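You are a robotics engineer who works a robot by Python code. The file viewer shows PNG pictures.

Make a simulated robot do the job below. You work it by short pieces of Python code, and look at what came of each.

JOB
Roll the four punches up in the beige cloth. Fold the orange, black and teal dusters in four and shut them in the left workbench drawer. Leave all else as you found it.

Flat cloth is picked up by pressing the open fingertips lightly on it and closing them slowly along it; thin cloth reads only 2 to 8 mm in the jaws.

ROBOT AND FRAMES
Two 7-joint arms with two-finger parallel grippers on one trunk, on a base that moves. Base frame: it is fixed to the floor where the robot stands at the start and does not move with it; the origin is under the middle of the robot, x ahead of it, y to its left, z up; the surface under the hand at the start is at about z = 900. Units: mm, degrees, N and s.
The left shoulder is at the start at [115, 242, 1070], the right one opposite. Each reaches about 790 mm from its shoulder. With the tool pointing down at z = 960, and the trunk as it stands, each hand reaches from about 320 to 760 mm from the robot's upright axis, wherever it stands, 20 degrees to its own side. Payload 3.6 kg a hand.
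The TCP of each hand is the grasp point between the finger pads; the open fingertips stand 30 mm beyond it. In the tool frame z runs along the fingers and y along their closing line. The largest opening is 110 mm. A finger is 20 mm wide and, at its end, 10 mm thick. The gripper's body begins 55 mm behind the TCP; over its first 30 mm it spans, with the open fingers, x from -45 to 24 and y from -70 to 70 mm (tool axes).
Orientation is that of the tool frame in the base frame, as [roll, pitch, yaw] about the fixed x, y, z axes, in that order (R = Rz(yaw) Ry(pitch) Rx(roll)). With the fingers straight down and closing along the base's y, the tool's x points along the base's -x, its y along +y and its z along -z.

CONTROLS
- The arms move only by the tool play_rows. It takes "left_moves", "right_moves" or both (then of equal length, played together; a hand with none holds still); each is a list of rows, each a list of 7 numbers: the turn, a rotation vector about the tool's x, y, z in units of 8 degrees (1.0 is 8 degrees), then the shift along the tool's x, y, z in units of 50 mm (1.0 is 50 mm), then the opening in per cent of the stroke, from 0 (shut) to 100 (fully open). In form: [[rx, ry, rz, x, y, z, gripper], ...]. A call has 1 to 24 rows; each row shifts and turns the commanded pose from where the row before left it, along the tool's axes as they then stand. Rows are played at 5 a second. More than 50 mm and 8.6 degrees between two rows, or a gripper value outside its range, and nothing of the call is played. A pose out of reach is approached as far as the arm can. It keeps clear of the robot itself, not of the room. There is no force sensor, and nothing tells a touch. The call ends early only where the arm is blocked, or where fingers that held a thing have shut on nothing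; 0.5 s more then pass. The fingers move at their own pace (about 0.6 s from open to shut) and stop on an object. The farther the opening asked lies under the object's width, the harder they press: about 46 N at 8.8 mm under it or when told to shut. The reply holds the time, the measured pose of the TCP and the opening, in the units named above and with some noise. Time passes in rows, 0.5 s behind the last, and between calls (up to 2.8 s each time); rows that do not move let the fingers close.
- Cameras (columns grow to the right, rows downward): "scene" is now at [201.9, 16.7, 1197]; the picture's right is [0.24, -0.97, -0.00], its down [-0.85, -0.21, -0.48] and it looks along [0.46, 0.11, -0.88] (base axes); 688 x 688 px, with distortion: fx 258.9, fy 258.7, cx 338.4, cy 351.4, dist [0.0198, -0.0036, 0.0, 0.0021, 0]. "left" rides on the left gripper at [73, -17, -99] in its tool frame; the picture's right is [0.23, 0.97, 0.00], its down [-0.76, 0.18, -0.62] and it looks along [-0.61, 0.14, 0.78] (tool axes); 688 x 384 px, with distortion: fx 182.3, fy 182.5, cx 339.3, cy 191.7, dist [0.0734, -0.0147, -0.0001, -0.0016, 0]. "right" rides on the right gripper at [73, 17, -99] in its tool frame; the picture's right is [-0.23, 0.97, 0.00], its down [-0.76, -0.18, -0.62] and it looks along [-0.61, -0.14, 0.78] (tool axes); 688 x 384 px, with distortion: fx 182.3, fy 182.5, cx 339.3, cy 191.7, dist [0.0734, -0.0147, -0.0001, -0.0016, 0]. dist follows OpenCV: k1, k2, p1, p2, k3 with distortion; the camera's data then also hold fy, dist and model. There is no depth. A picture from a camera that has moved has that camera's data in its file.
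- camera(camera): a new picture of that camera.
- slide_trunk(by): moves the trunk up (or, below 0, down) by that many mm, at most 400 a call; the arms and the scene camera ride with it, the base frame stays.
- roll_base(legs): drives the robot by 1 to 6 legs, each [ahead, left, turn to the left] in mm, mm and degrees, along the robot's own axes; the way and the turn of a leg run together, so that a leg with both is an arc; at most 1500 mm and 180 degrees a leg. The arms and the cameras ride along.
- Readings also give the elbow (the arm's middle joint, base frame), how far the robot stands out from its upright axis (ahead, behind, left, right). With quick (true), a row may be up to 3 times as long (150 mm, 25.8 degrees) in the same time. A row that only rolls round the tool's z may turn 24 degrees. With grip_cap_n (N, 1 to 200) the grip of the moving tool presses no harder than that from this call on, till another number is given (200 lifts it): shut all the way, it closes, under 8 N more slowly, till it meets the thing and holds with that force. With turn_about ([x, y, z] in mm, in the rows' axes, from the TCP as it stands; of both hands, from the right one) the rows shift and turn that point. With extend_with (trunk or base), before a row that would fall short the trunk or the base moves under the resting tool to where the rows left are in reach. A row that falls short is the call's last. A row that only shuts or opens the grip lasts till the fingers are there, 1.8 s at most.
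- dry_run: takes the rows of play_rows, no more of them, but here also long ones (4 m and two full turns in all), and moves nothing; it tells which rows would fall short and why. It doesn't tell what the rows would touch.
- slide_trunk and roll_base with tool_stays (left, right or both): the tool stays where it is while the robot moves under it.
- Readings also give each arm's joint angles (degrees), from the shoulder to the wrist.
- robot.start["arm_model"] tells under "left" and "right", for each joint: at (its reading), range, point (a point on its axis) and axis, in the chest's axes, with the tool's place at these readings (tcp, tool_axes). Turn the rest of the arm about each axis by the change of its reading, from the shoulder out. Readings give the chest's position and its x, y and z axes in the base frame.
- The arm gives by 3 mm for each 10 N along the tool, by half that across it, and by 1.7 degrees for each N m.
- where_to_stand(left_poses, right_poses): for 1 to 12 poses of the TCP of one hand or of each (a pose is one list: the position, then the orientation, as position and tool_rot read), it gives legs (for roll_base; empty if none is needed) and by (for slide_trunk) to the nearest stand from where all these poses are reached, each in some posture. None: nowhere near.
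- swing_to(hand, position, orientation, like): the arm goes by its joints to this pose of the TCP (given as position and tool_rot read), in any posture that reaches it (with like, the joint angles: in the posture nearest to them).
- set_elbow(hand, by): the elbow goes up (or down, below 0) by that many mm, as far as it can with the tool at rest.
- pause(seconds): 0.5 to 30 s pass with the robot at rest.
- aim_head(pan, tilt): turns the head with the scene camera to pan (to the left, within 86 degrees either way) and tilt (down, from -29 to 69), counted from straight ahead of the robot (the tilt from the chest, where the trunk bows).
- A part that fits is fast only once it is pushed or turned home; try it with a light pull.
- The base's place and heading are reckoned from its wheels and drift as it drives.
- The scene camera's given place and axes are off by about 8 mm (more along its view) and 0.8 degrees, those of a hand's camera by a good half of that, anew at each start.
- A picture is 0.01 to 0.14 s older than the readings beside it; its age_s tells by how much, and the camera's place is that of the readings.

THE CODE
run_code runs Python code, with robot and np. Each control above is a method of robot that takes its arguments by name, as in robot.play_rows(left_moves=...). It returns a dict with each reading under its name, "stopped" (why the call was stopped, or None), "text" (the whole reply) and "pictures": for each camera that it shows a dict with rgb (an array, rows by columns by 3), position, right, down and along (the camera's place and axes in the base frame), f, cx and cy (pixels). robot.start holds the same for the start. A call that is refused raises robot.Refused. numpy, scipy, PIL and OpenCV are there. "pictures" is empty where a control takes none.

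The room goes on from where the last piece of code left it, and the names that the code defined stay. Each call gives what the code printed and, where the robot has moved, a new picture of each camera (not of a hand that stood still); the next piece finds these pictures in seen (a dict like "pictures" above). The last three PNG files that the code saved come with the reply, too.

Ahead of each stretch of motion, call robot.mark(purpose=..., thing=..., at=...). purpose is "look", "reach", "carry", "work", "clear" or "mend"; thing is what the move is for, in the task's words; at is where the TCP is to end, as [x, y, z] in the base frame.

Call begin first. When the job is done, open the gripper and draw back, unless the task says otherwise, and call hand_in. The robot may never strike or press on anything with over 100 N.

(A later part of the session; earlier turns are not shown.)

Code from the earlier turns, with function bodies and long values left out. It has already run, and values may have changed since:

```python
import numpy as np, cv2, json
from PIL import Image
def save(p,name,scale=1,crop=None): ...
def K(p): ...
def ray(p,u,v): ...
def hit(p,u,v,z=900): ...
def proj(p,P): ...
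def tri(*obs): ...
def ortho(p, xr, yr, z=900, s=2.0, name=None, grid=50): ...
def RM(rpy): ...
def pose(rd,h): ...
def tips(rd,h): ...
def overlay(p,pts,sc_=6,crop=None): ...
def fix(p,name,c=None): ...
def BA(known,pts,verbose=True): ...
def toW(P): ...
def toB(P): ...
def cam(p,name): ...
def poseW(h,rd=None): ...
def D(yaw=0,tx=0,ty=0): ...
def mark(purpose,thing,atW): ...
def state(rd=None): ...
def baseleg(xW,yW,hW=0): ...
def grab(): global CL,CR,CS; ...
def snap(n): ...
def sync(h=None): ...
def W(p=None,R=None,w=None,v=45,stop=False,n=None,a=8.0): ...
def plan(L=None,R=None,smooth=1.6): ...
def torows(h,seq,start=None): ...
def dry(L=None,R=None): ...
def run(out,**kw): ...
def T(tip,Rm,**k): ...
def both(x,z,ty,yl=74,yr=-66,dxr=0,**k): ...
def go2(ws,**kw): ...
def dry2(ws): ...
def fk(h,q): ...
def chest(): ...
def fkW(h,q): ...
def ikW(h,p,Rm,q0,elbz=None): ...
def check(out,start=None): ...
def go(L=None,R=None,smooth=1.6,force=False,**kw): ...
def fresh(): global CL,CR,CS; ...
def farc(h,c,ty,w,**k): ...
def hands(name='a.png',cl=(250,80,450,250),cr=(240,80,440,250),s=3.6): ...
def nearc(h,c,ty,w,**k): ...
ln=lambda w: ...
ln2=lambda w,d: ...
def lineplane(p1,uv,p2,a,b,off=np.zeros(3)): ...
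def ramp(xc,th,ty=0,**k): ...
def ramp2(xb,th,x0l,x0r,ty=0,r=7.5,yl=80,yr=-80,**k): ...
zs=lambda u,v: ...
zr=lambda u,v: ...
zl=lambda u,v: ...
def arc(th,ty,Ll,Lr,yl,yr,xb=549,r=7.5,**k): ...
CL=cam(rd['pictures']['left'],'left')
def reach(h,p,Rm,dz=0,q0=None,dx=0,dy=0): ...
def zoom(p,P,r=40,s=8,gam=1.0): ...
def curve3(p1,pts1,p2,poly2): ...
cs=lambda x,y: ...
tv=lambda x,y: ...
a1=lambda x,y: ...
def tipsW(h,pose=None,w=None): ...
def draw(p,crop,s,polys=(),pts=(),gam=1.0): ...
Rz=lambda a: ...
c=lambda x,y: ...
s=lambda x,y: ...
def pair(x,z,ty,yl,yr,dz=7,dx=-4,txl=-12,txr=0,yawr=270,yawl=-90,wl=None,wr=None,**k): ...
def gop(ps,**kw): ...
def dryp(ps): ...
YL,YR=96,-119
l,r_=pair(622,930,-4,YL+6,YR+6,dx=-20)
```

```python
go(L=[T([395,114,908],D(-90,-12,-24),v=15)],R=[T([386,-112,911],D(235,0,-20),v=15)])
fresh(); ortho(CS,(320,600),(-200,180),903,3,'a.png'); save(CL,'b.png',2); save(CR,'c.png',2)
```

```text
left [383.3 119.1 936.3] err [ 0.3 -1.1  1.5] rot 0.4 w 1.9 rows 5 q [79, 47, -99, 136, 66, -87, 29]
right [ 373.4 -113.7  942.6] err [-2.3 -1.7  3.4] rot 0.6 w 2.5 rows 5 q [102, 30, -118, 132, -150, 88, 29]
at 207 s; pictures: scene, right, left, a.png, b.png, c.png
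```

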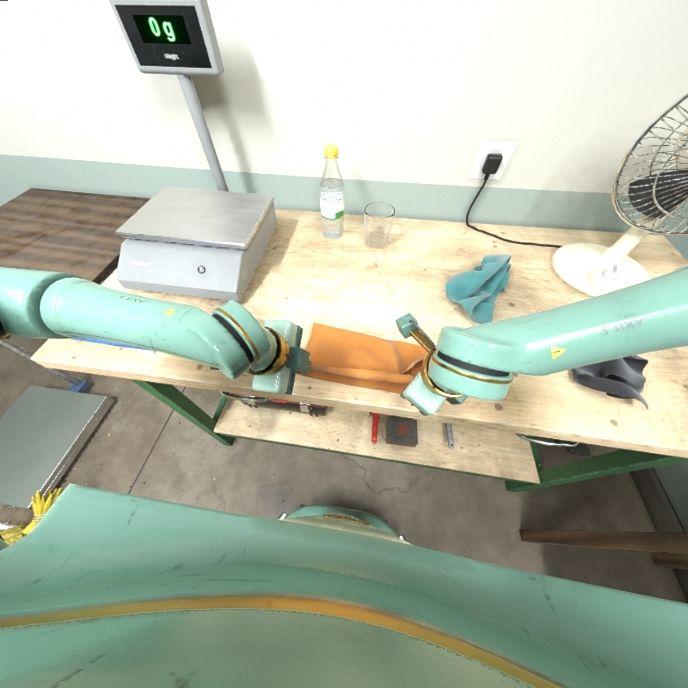

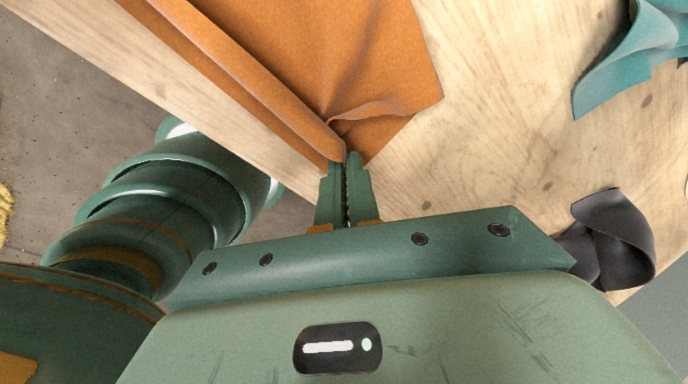

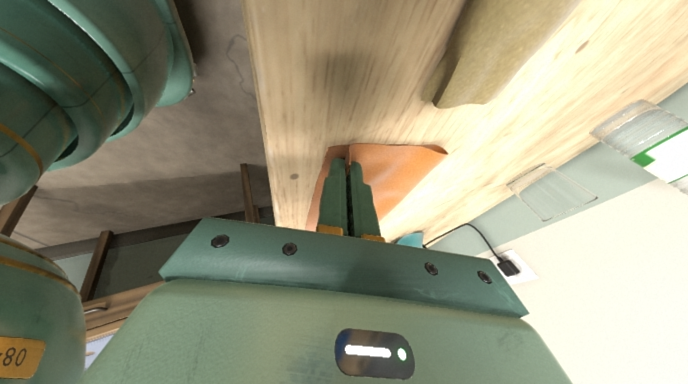

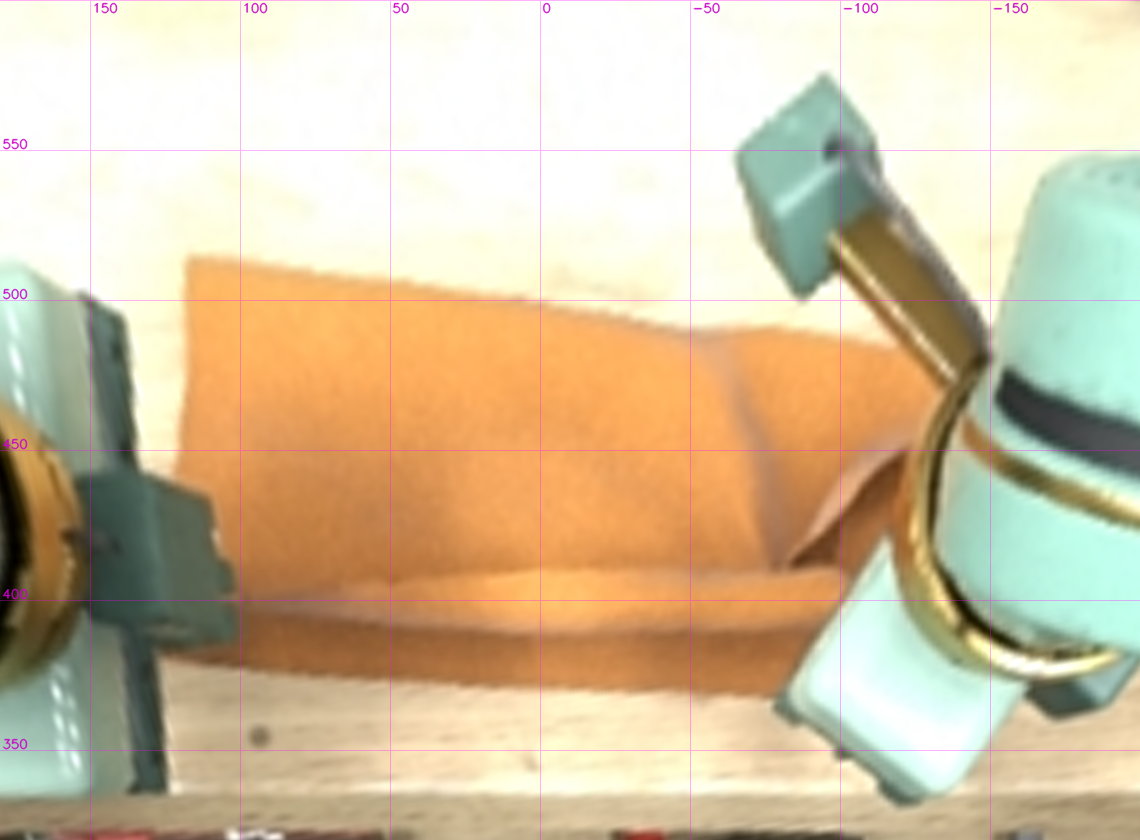

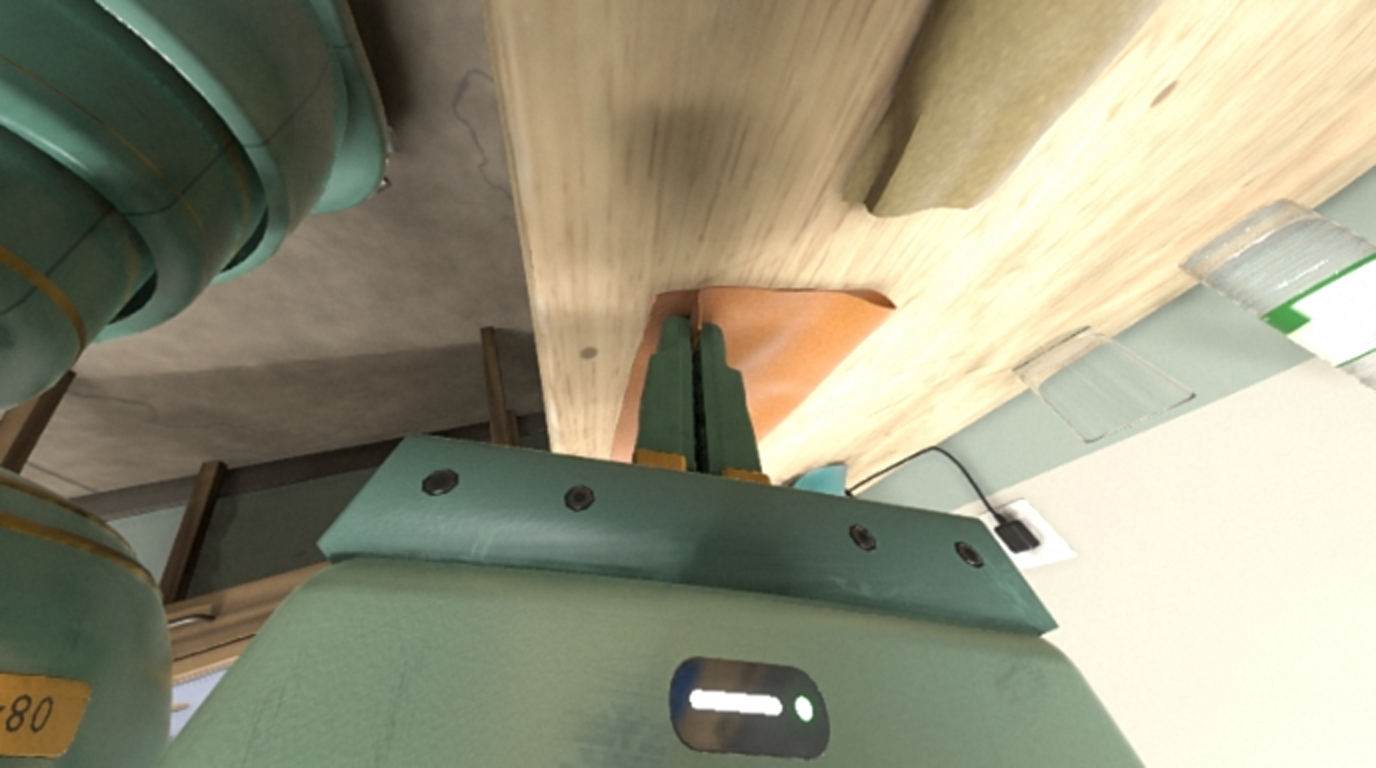

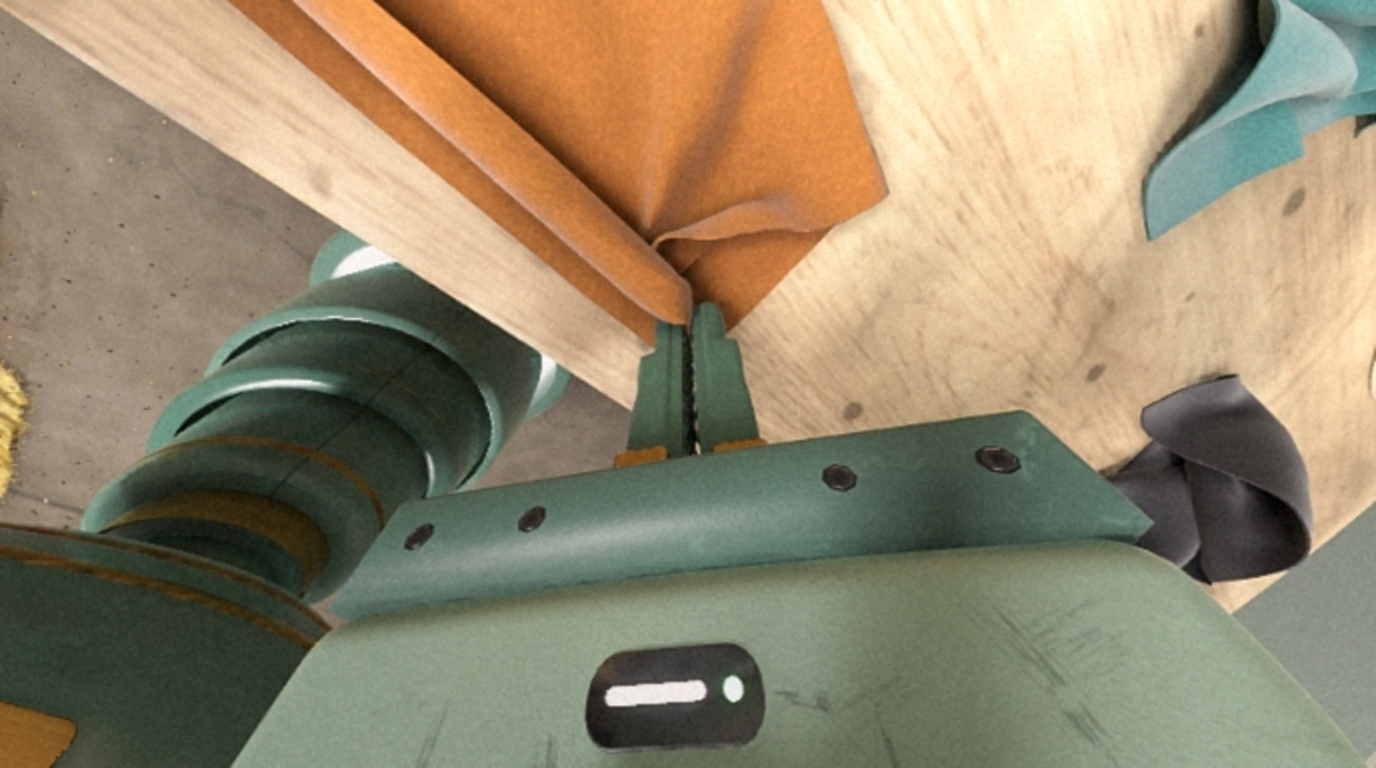

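```python
mark('clear','orange duster',[400,150,1010])
RLa=D(-90,-12,-24); RRa=D(235,0,-20); ur=np.array([.82,-.57,0])
pl=np.array([395,114,908.]); pr=np.array([386,-112,911.])
go(L=[T(pl+[-10,0,4],RLa,w=22,n=2),T(pl+[-28,2,10],RLa,w=26,n=2),T(pl+[-25,10,60],D(-90,-6,-10),w=30)],
   R=[T(pr-10*ur+[0,0,3],RRa,w=22,n=2),T(pr-22*ur+[-8,-6,10],RRa,w=26,n=2),T(pr+[-15,-35,60],D(235,0,-8),w=30)])
fresh(); ortho(CS,(320,600),(-200,180),903,3,'a.png'); save(CL,'b.png',2); save(CR,'c.png',2)
```

```text
left [365.1 127.4 999. ] err [0.3 0.3 1.6] rot 0.4 w 29.8 rows 6 q [94, 44, -96, 135, 102, -96, 32]
right [ 365.3 -149.6 1003.2] err [-1.5 -2.6  2.5] rot 0.7 w 30.4 rows 6 q [110, 40, -111, 133, -125, 89, 11]
at 210 s; pictures: scene, right, left, a.png, b.png, c.png
```

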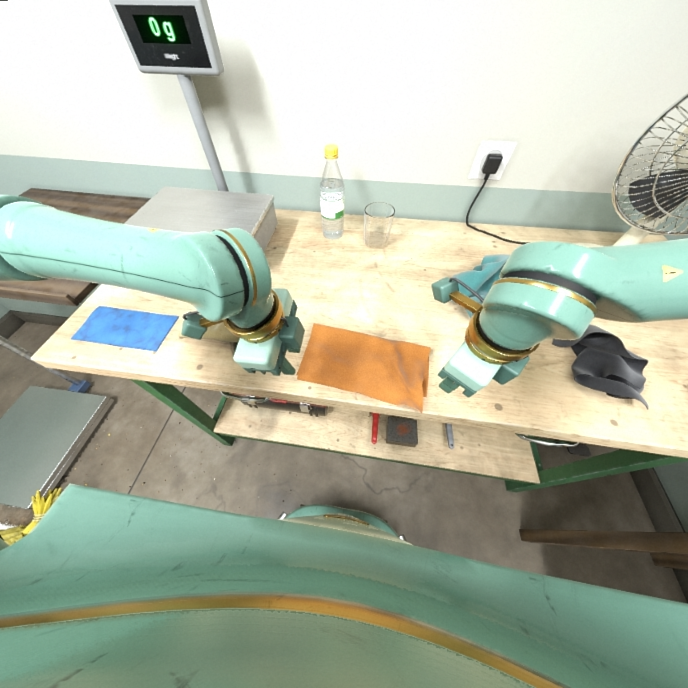

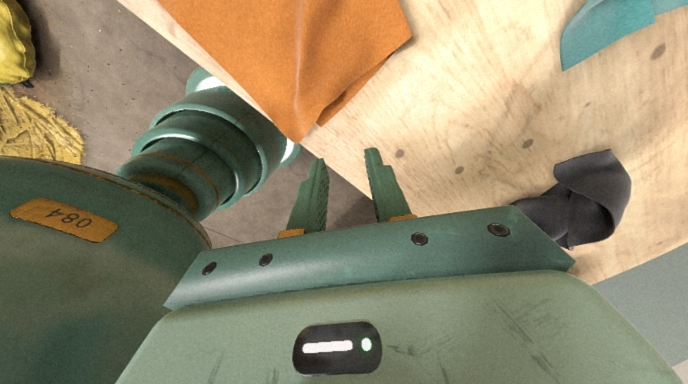

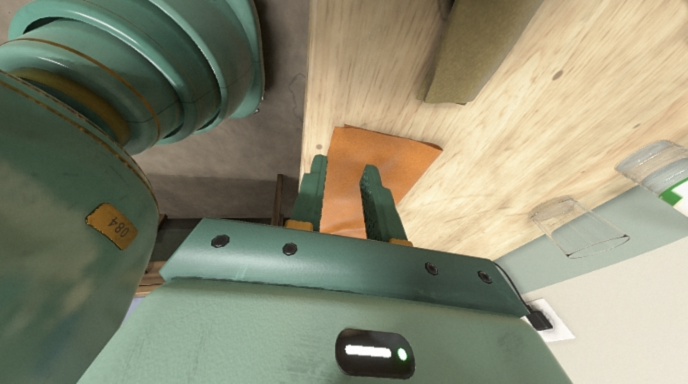

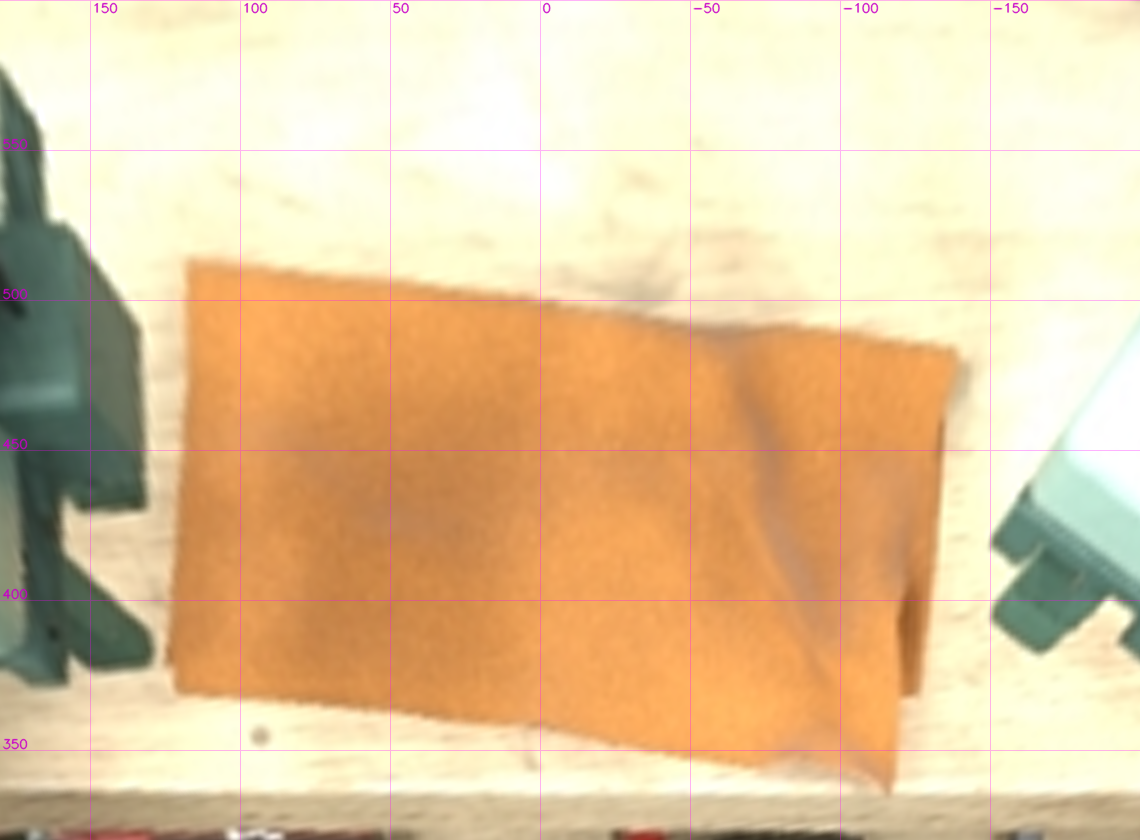

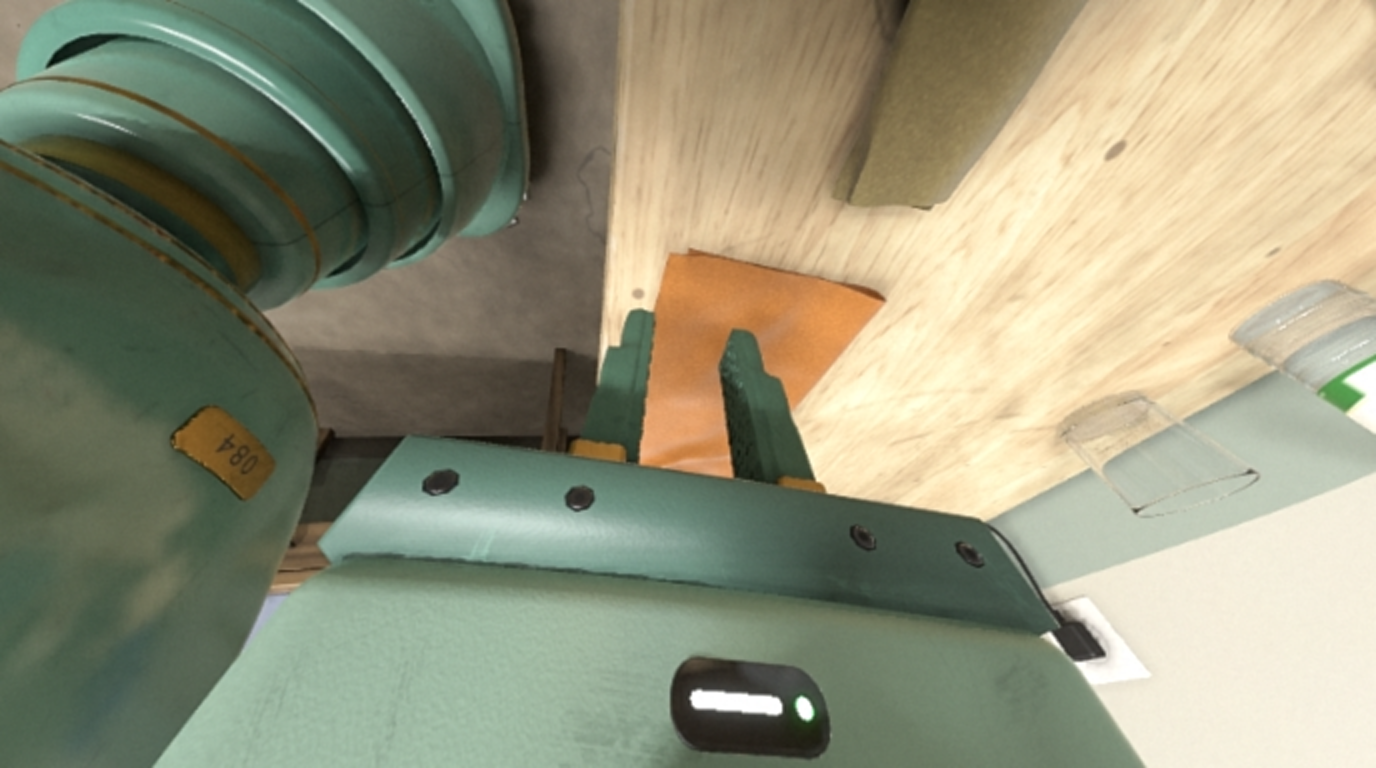

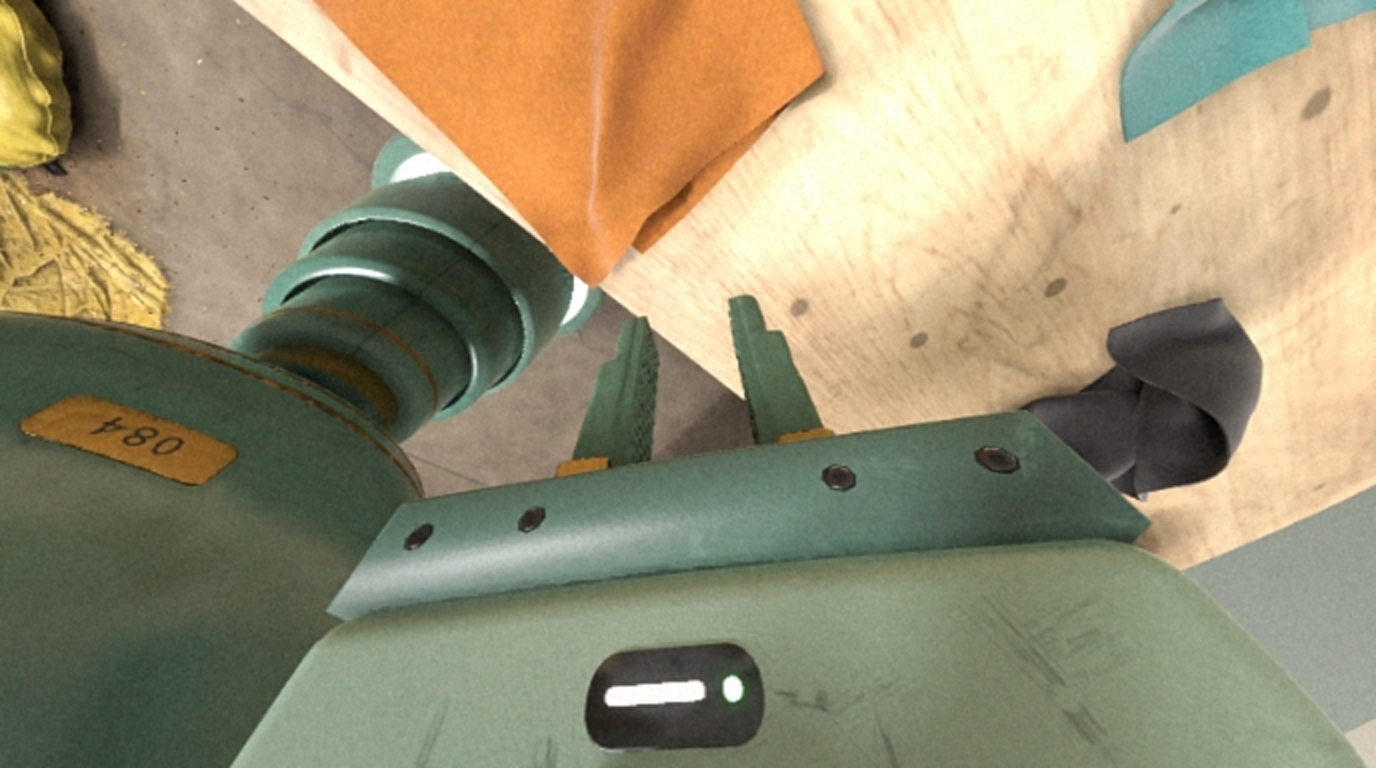

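```python
print(hit(CR,297,144,903),hit(CR,270,119,903),hit(CR,322,126,902),hit(CR,412,37,904))
Rv=D(262,0,-3)
mark('mend','top corner of the orange duster',[346,-106,930])
go(R=[T([348,-108,930],Rv,w=25,v=35),T([347.5,-106,897.5],Rv,v=18)])
fresh()
tp=tipsW('right')
Image.fromarray(np.hstack([draw(CR,(280,90,400,210),6,tp),draw(CS,(360,330,480,450),6,tp)])).save('a.png')
```

```text
[ 333.1 -119.9  903. ] [336.8 -85.6 903. ] [ 365.7 -128.8  902. ] [ 471.3 -141.6  904. ]
right [ 343.5 -108.5  932.8] err [-2.4 -2.5  5.3] rot 0.5 w 24.4 rows 6 q [103, 29, -118, 127, -127, 81, -4]
at 211 s; pictures: scene, right, a.png
```

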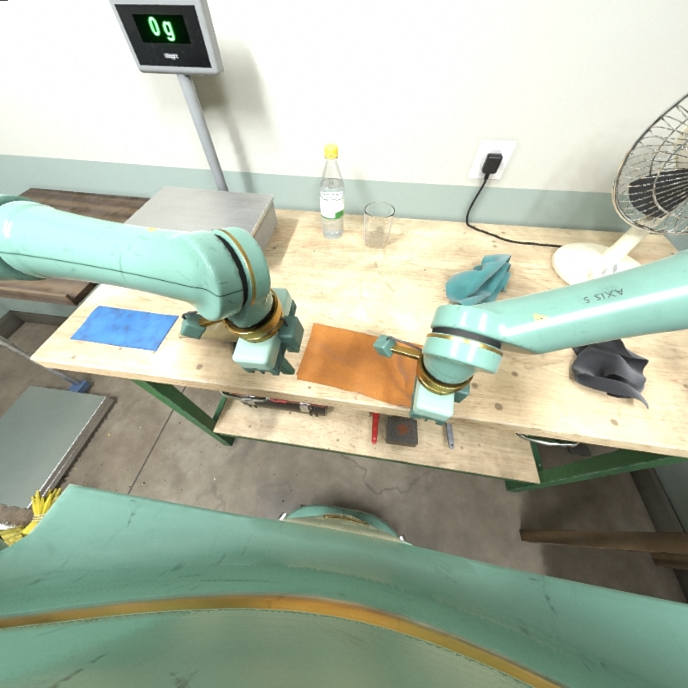

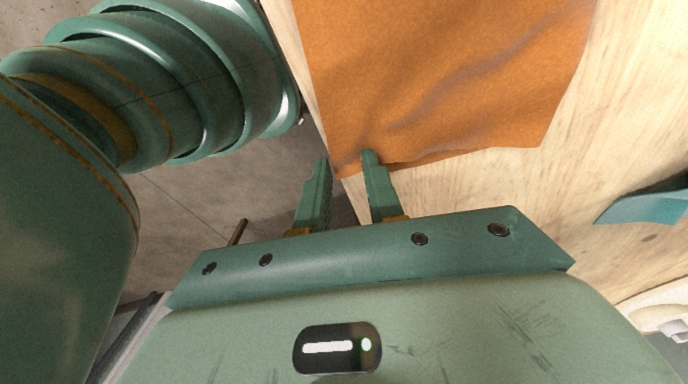

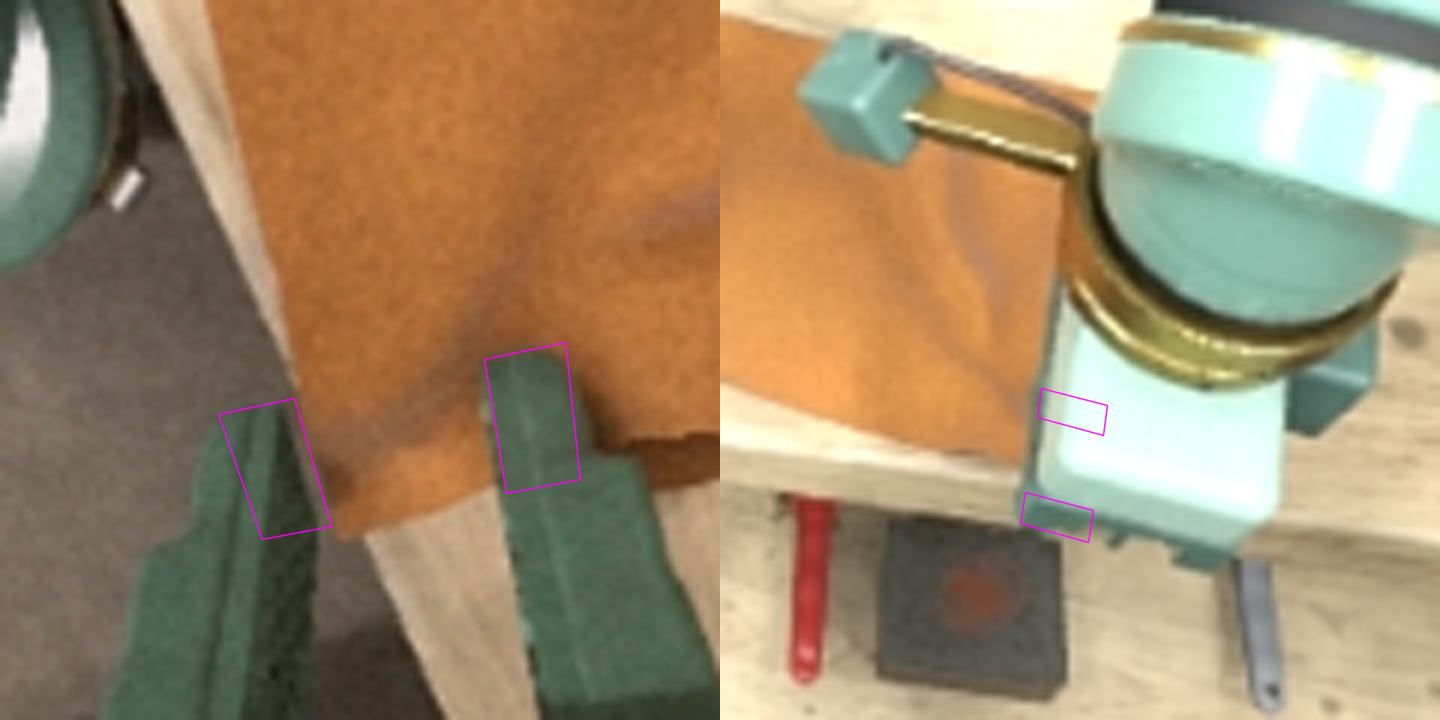

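```python
u=Rz(-8)@np.array([1,0,0.])
def pinch(h,tip,Rm,u,w0,steps=(.7,.45,.22,0)):
    return [T(np.array(tip)+u*(w0-w0*f)/2,Rm,w=w0*f,n=1) for f in steps]+[W(n=2)]
go(R=pinch('right',[347.5,-106,898.3],Rv,u,25),smooth=0)
fresh()
tp=tipsW('right')
Image.fromarray(np.hstack([draw(CR,(280,90,400,210),6,tp),draw(CS,(360,330,480,450),6,tp)])).save('a.png')
```

```text
right [ 355.5 -110.1  933.4] err [-2.9 -2.4  5.1] rot 0.4 w 1.9 rows 6 q [103, 29, -118, 125, -126, 80, -7]
at 213 s; pictures: scene, right, a.png
```

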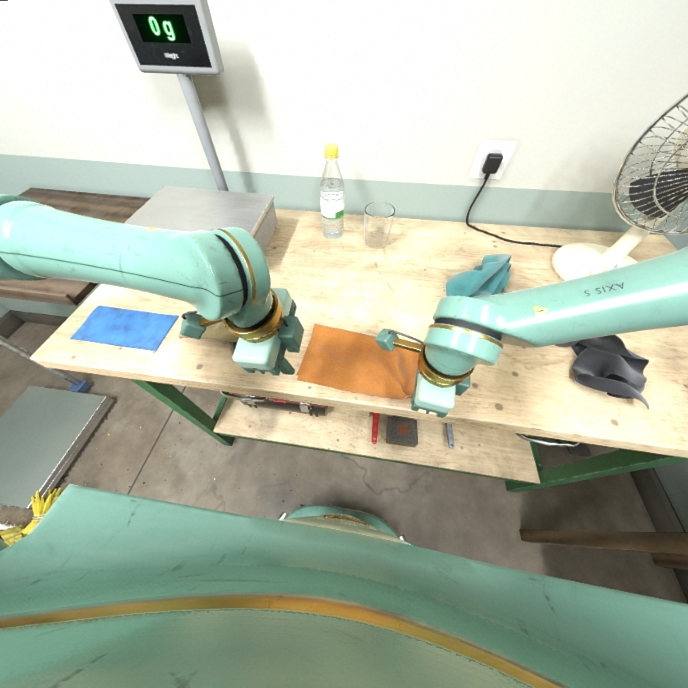

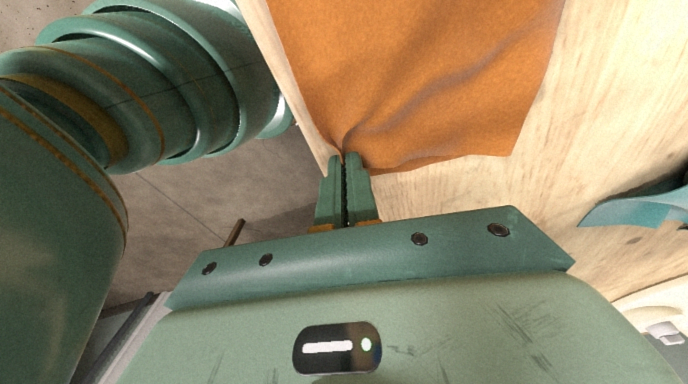

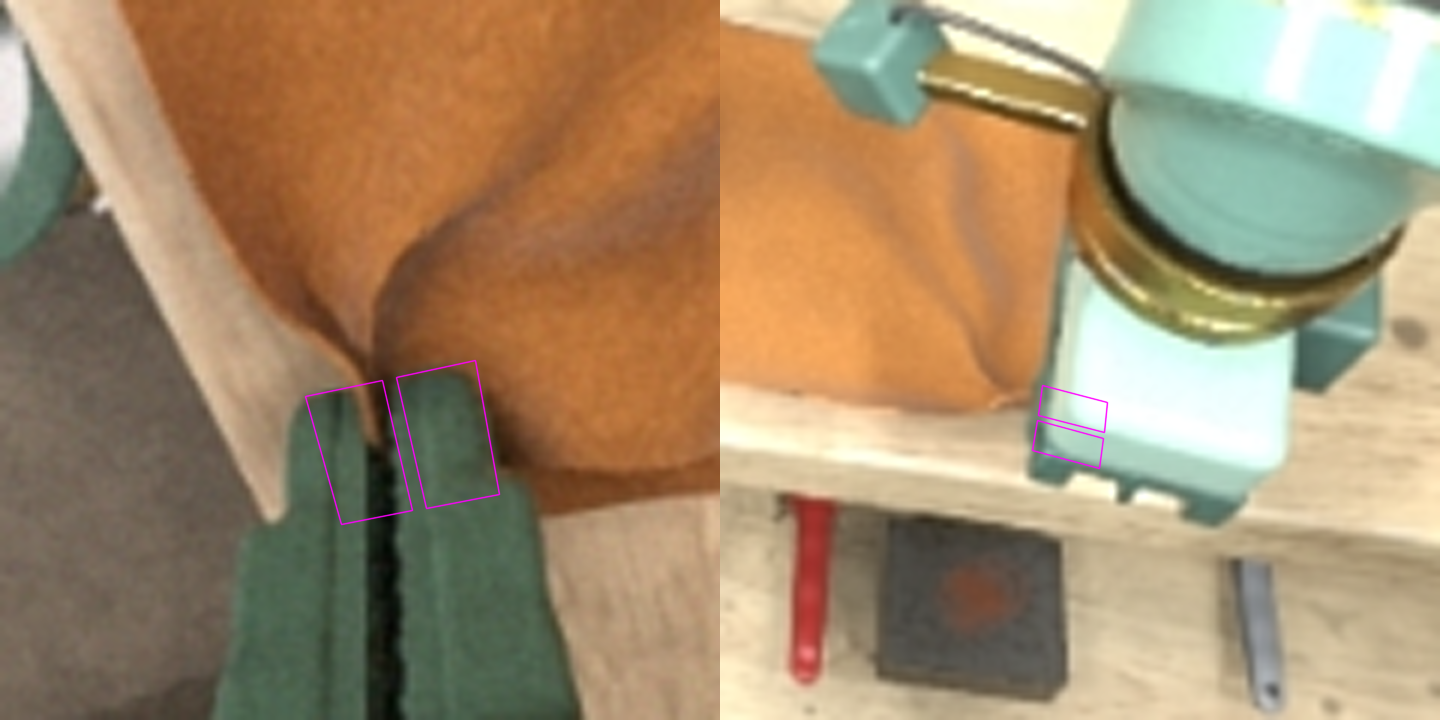

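```python
mark('mend','top corner of the orange duster',[388,-112,938])
go(R=[T([385,-109,950],D(264,0,-6),v=30),T([450,-113,985],D(266,0,-10),v=35),T([480,-114,965],D(268,0,-10),v=25),T([425,-114,945],D(268,0,-15),v=30),T([391,-113,907],D(268,0,-20),v=25)])
fresh(); ortho(CS,(320,600),(-200,180),903,3,'a.png'); save(CR,'c.png',2)
```

```text
right [ 377.6 -115.6  937.2] err [-3.1 -2.6  2. ] rot 0.6 w 1.9 rows 10 q [105, 28, -123, 131, -148, 83, 0]
at 215 s; pictures: scene, right, a.png, c.png
```

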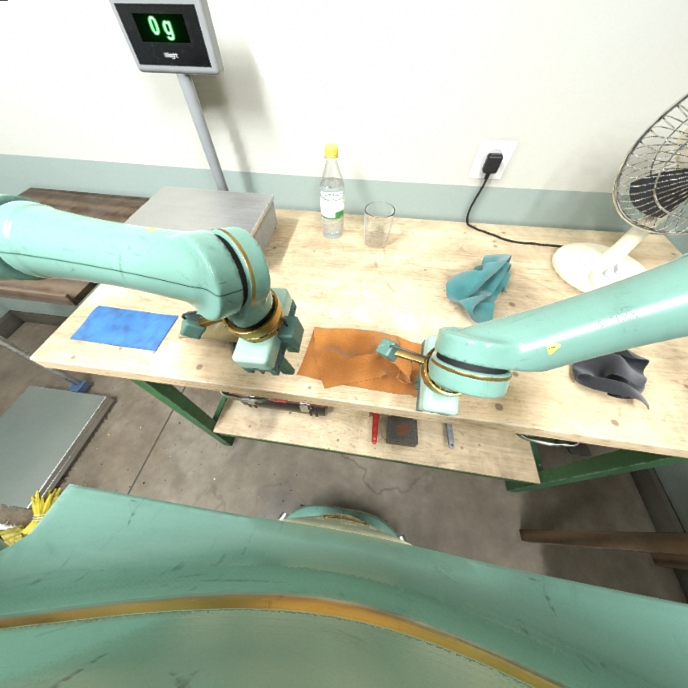

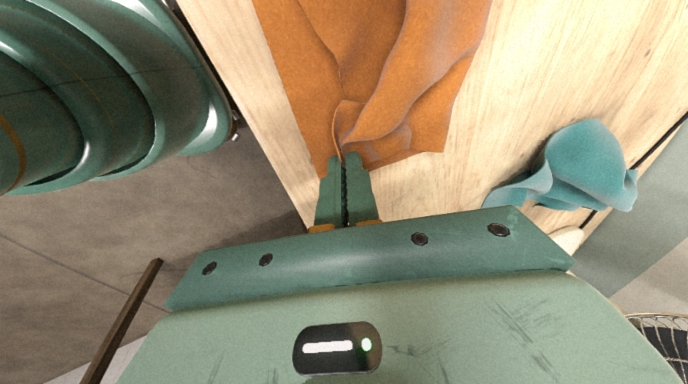

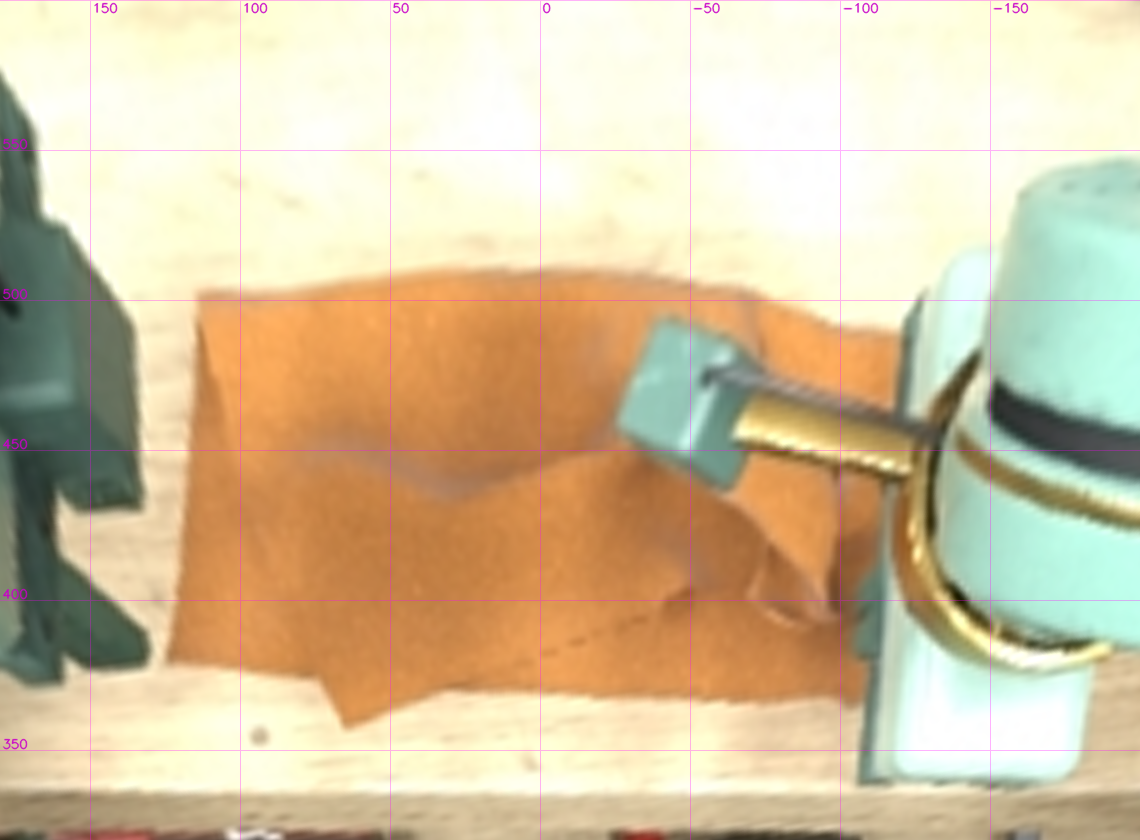

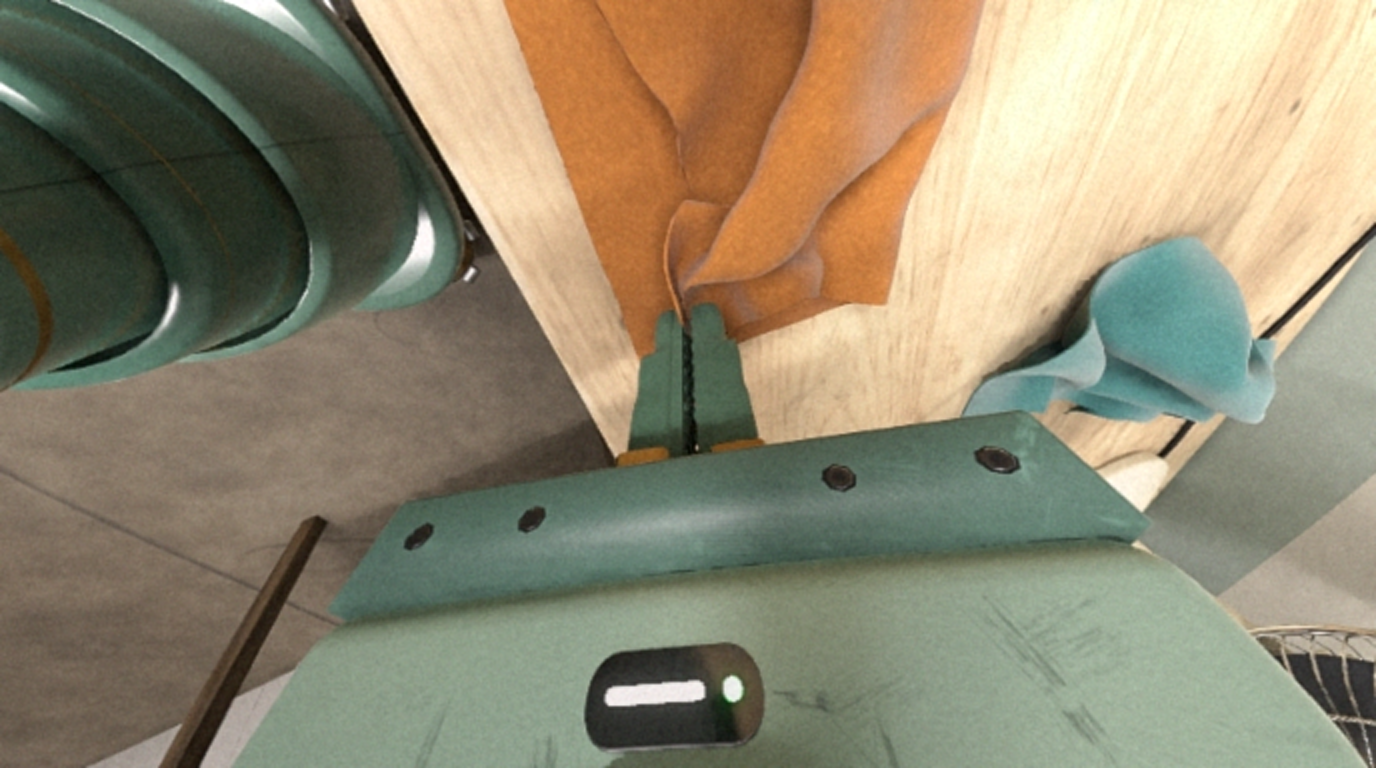

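```python
ortho(CL,(320,520),(-20,180),901,4,'a.png',grid=20); ortho(CS,(320,520),(-20,180),901,4,'b.png',grid=20)
```

```text
at 215 s; pictures: a.png, b.png
```

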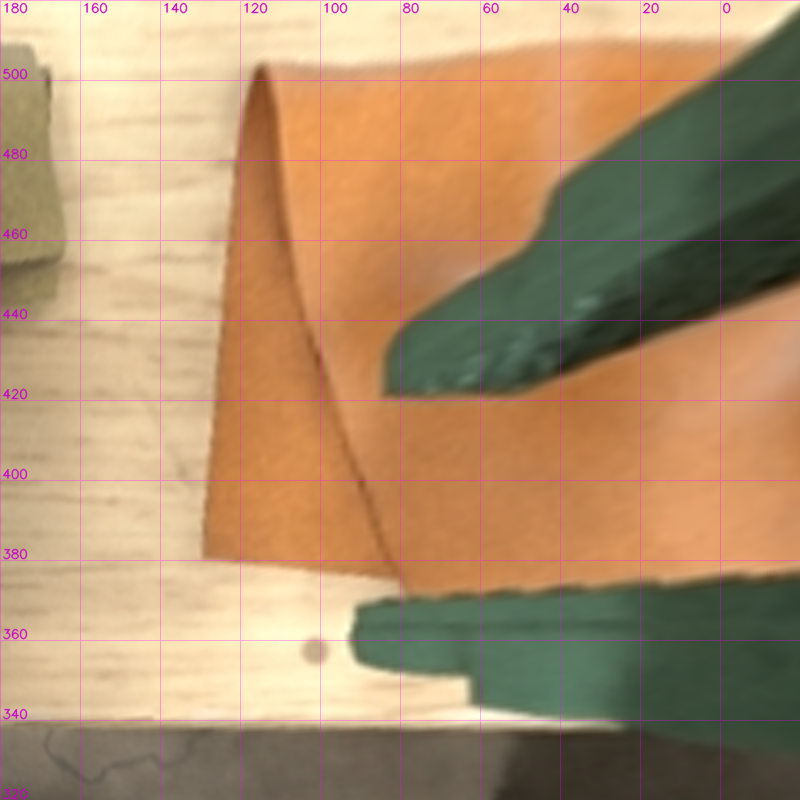

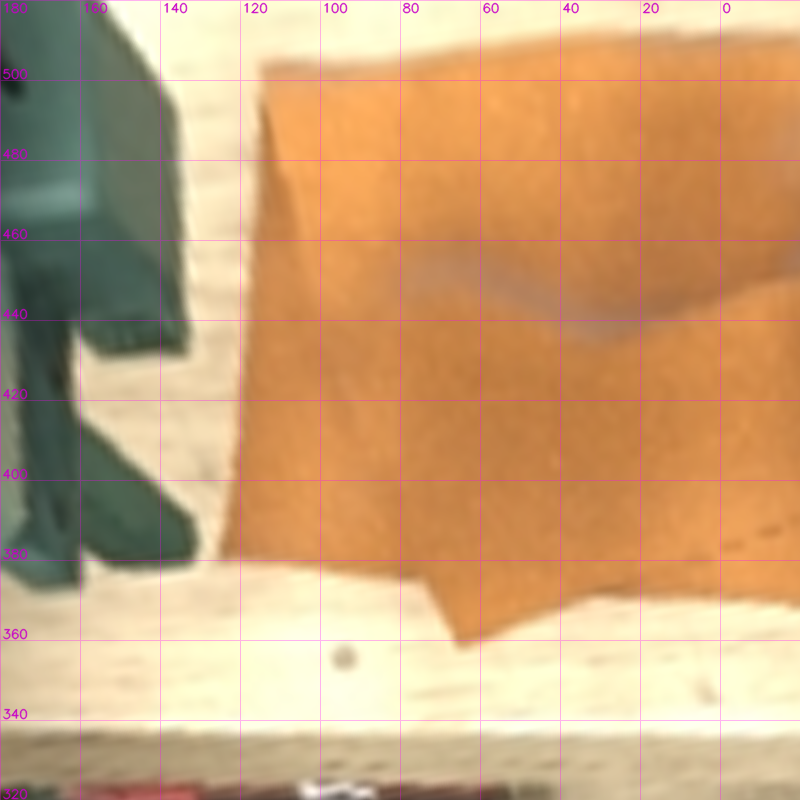

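```python
RLv=D(-86,0,-3)
mark('mend','top left corner of the orange duster',[363,68,928])
go(L=[T([364,70,930],RLv,w=22,v=35),T([364,68,896],RLv,v=18)])
fresh()
tp=tipsW('left')
Image.fromarray(np.hstack([draw(CL,(285,100,405,220),6,tp),draw(CS,(270,320,390,440),6,tp)])).save('a.png')
```

```text
left [363.6  68.6 929.4] err [1.2 0.6 3.4] rot 0.6 w 21.9 rows 4 q [88, 26, -102, 120, 102, -97, 40]
at 217 s; pictures: scene, left, a.png
```

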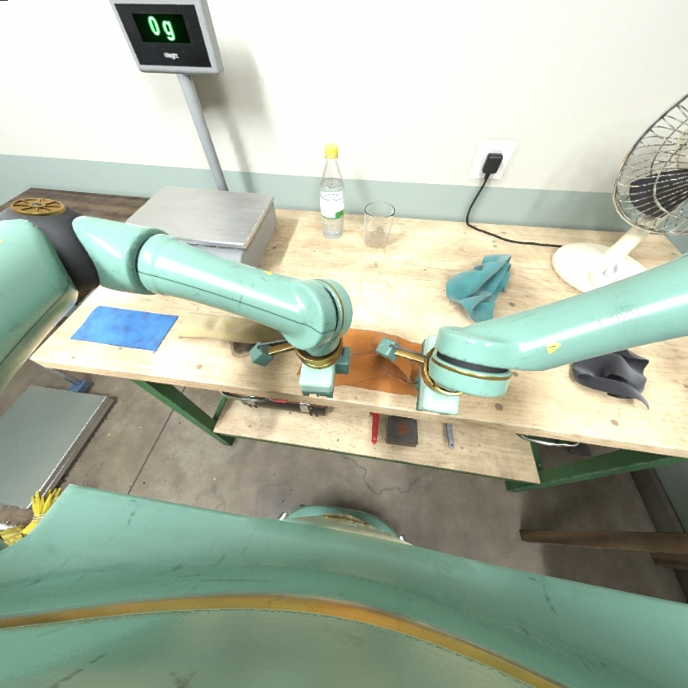

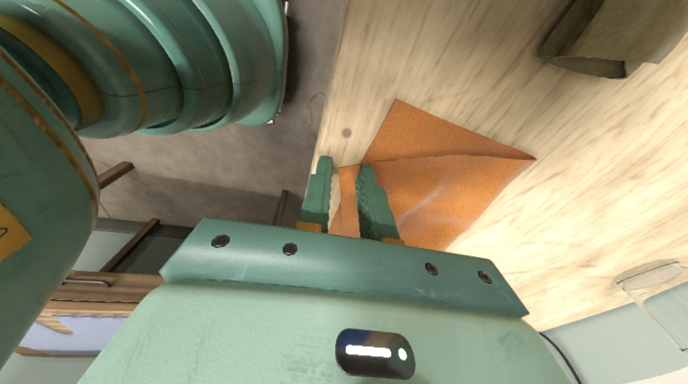

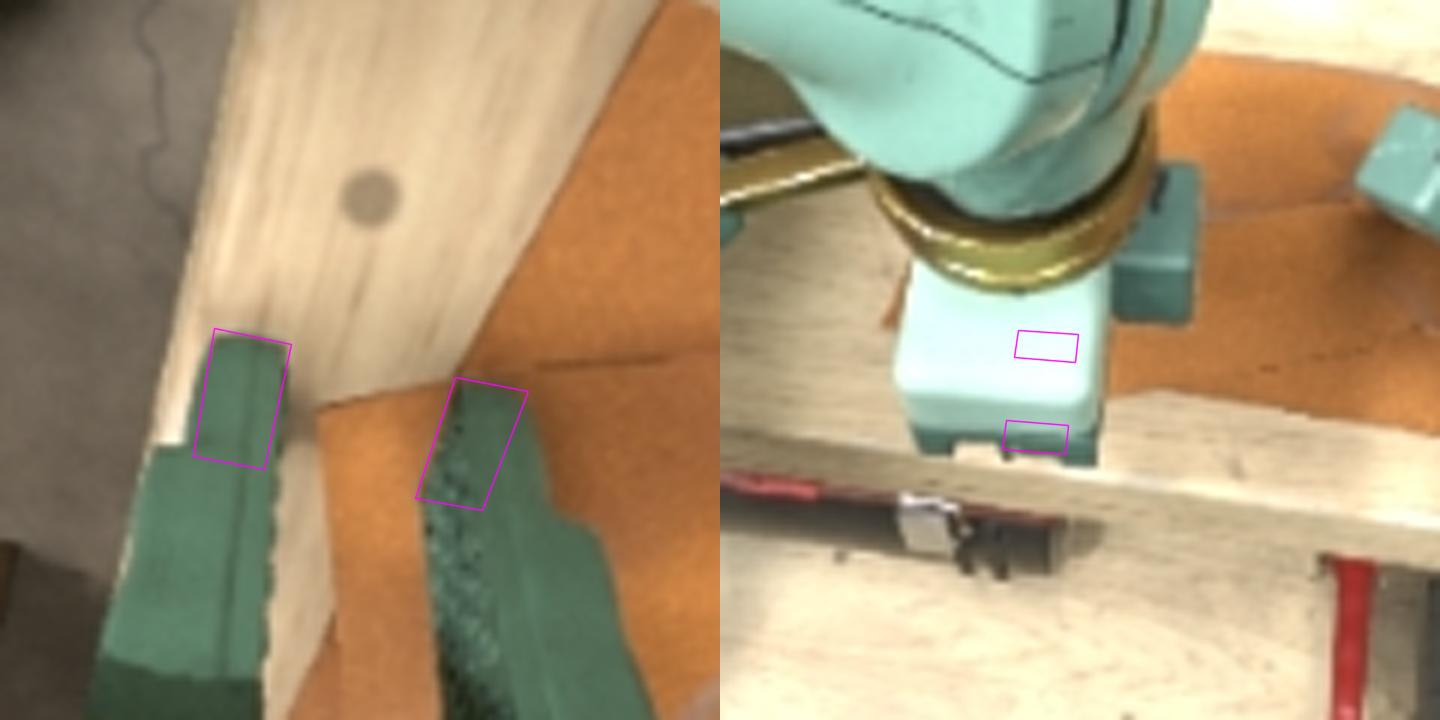

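```python
go(L=pinch('left',[364,68,896.3],RLv,Rz(4)@np.array([1.,0,0]),22),smooth=0)
fresh()
tp=tipsW('left')
Image.fromarray(np.hstack([draw(CL,(285,100,405,220),6,tp),draw(CR,(260,0,500,240),3)])).save('a.png')
```

```text
left [373.8  68.7 930. ] err [ 0.4 -0.   3.7] rot 0.4 w 0.0 rows 6 q [88, 27, -102, 118, 102, -97, 38]
at 218 s; pictures: scene, left, a.png
```

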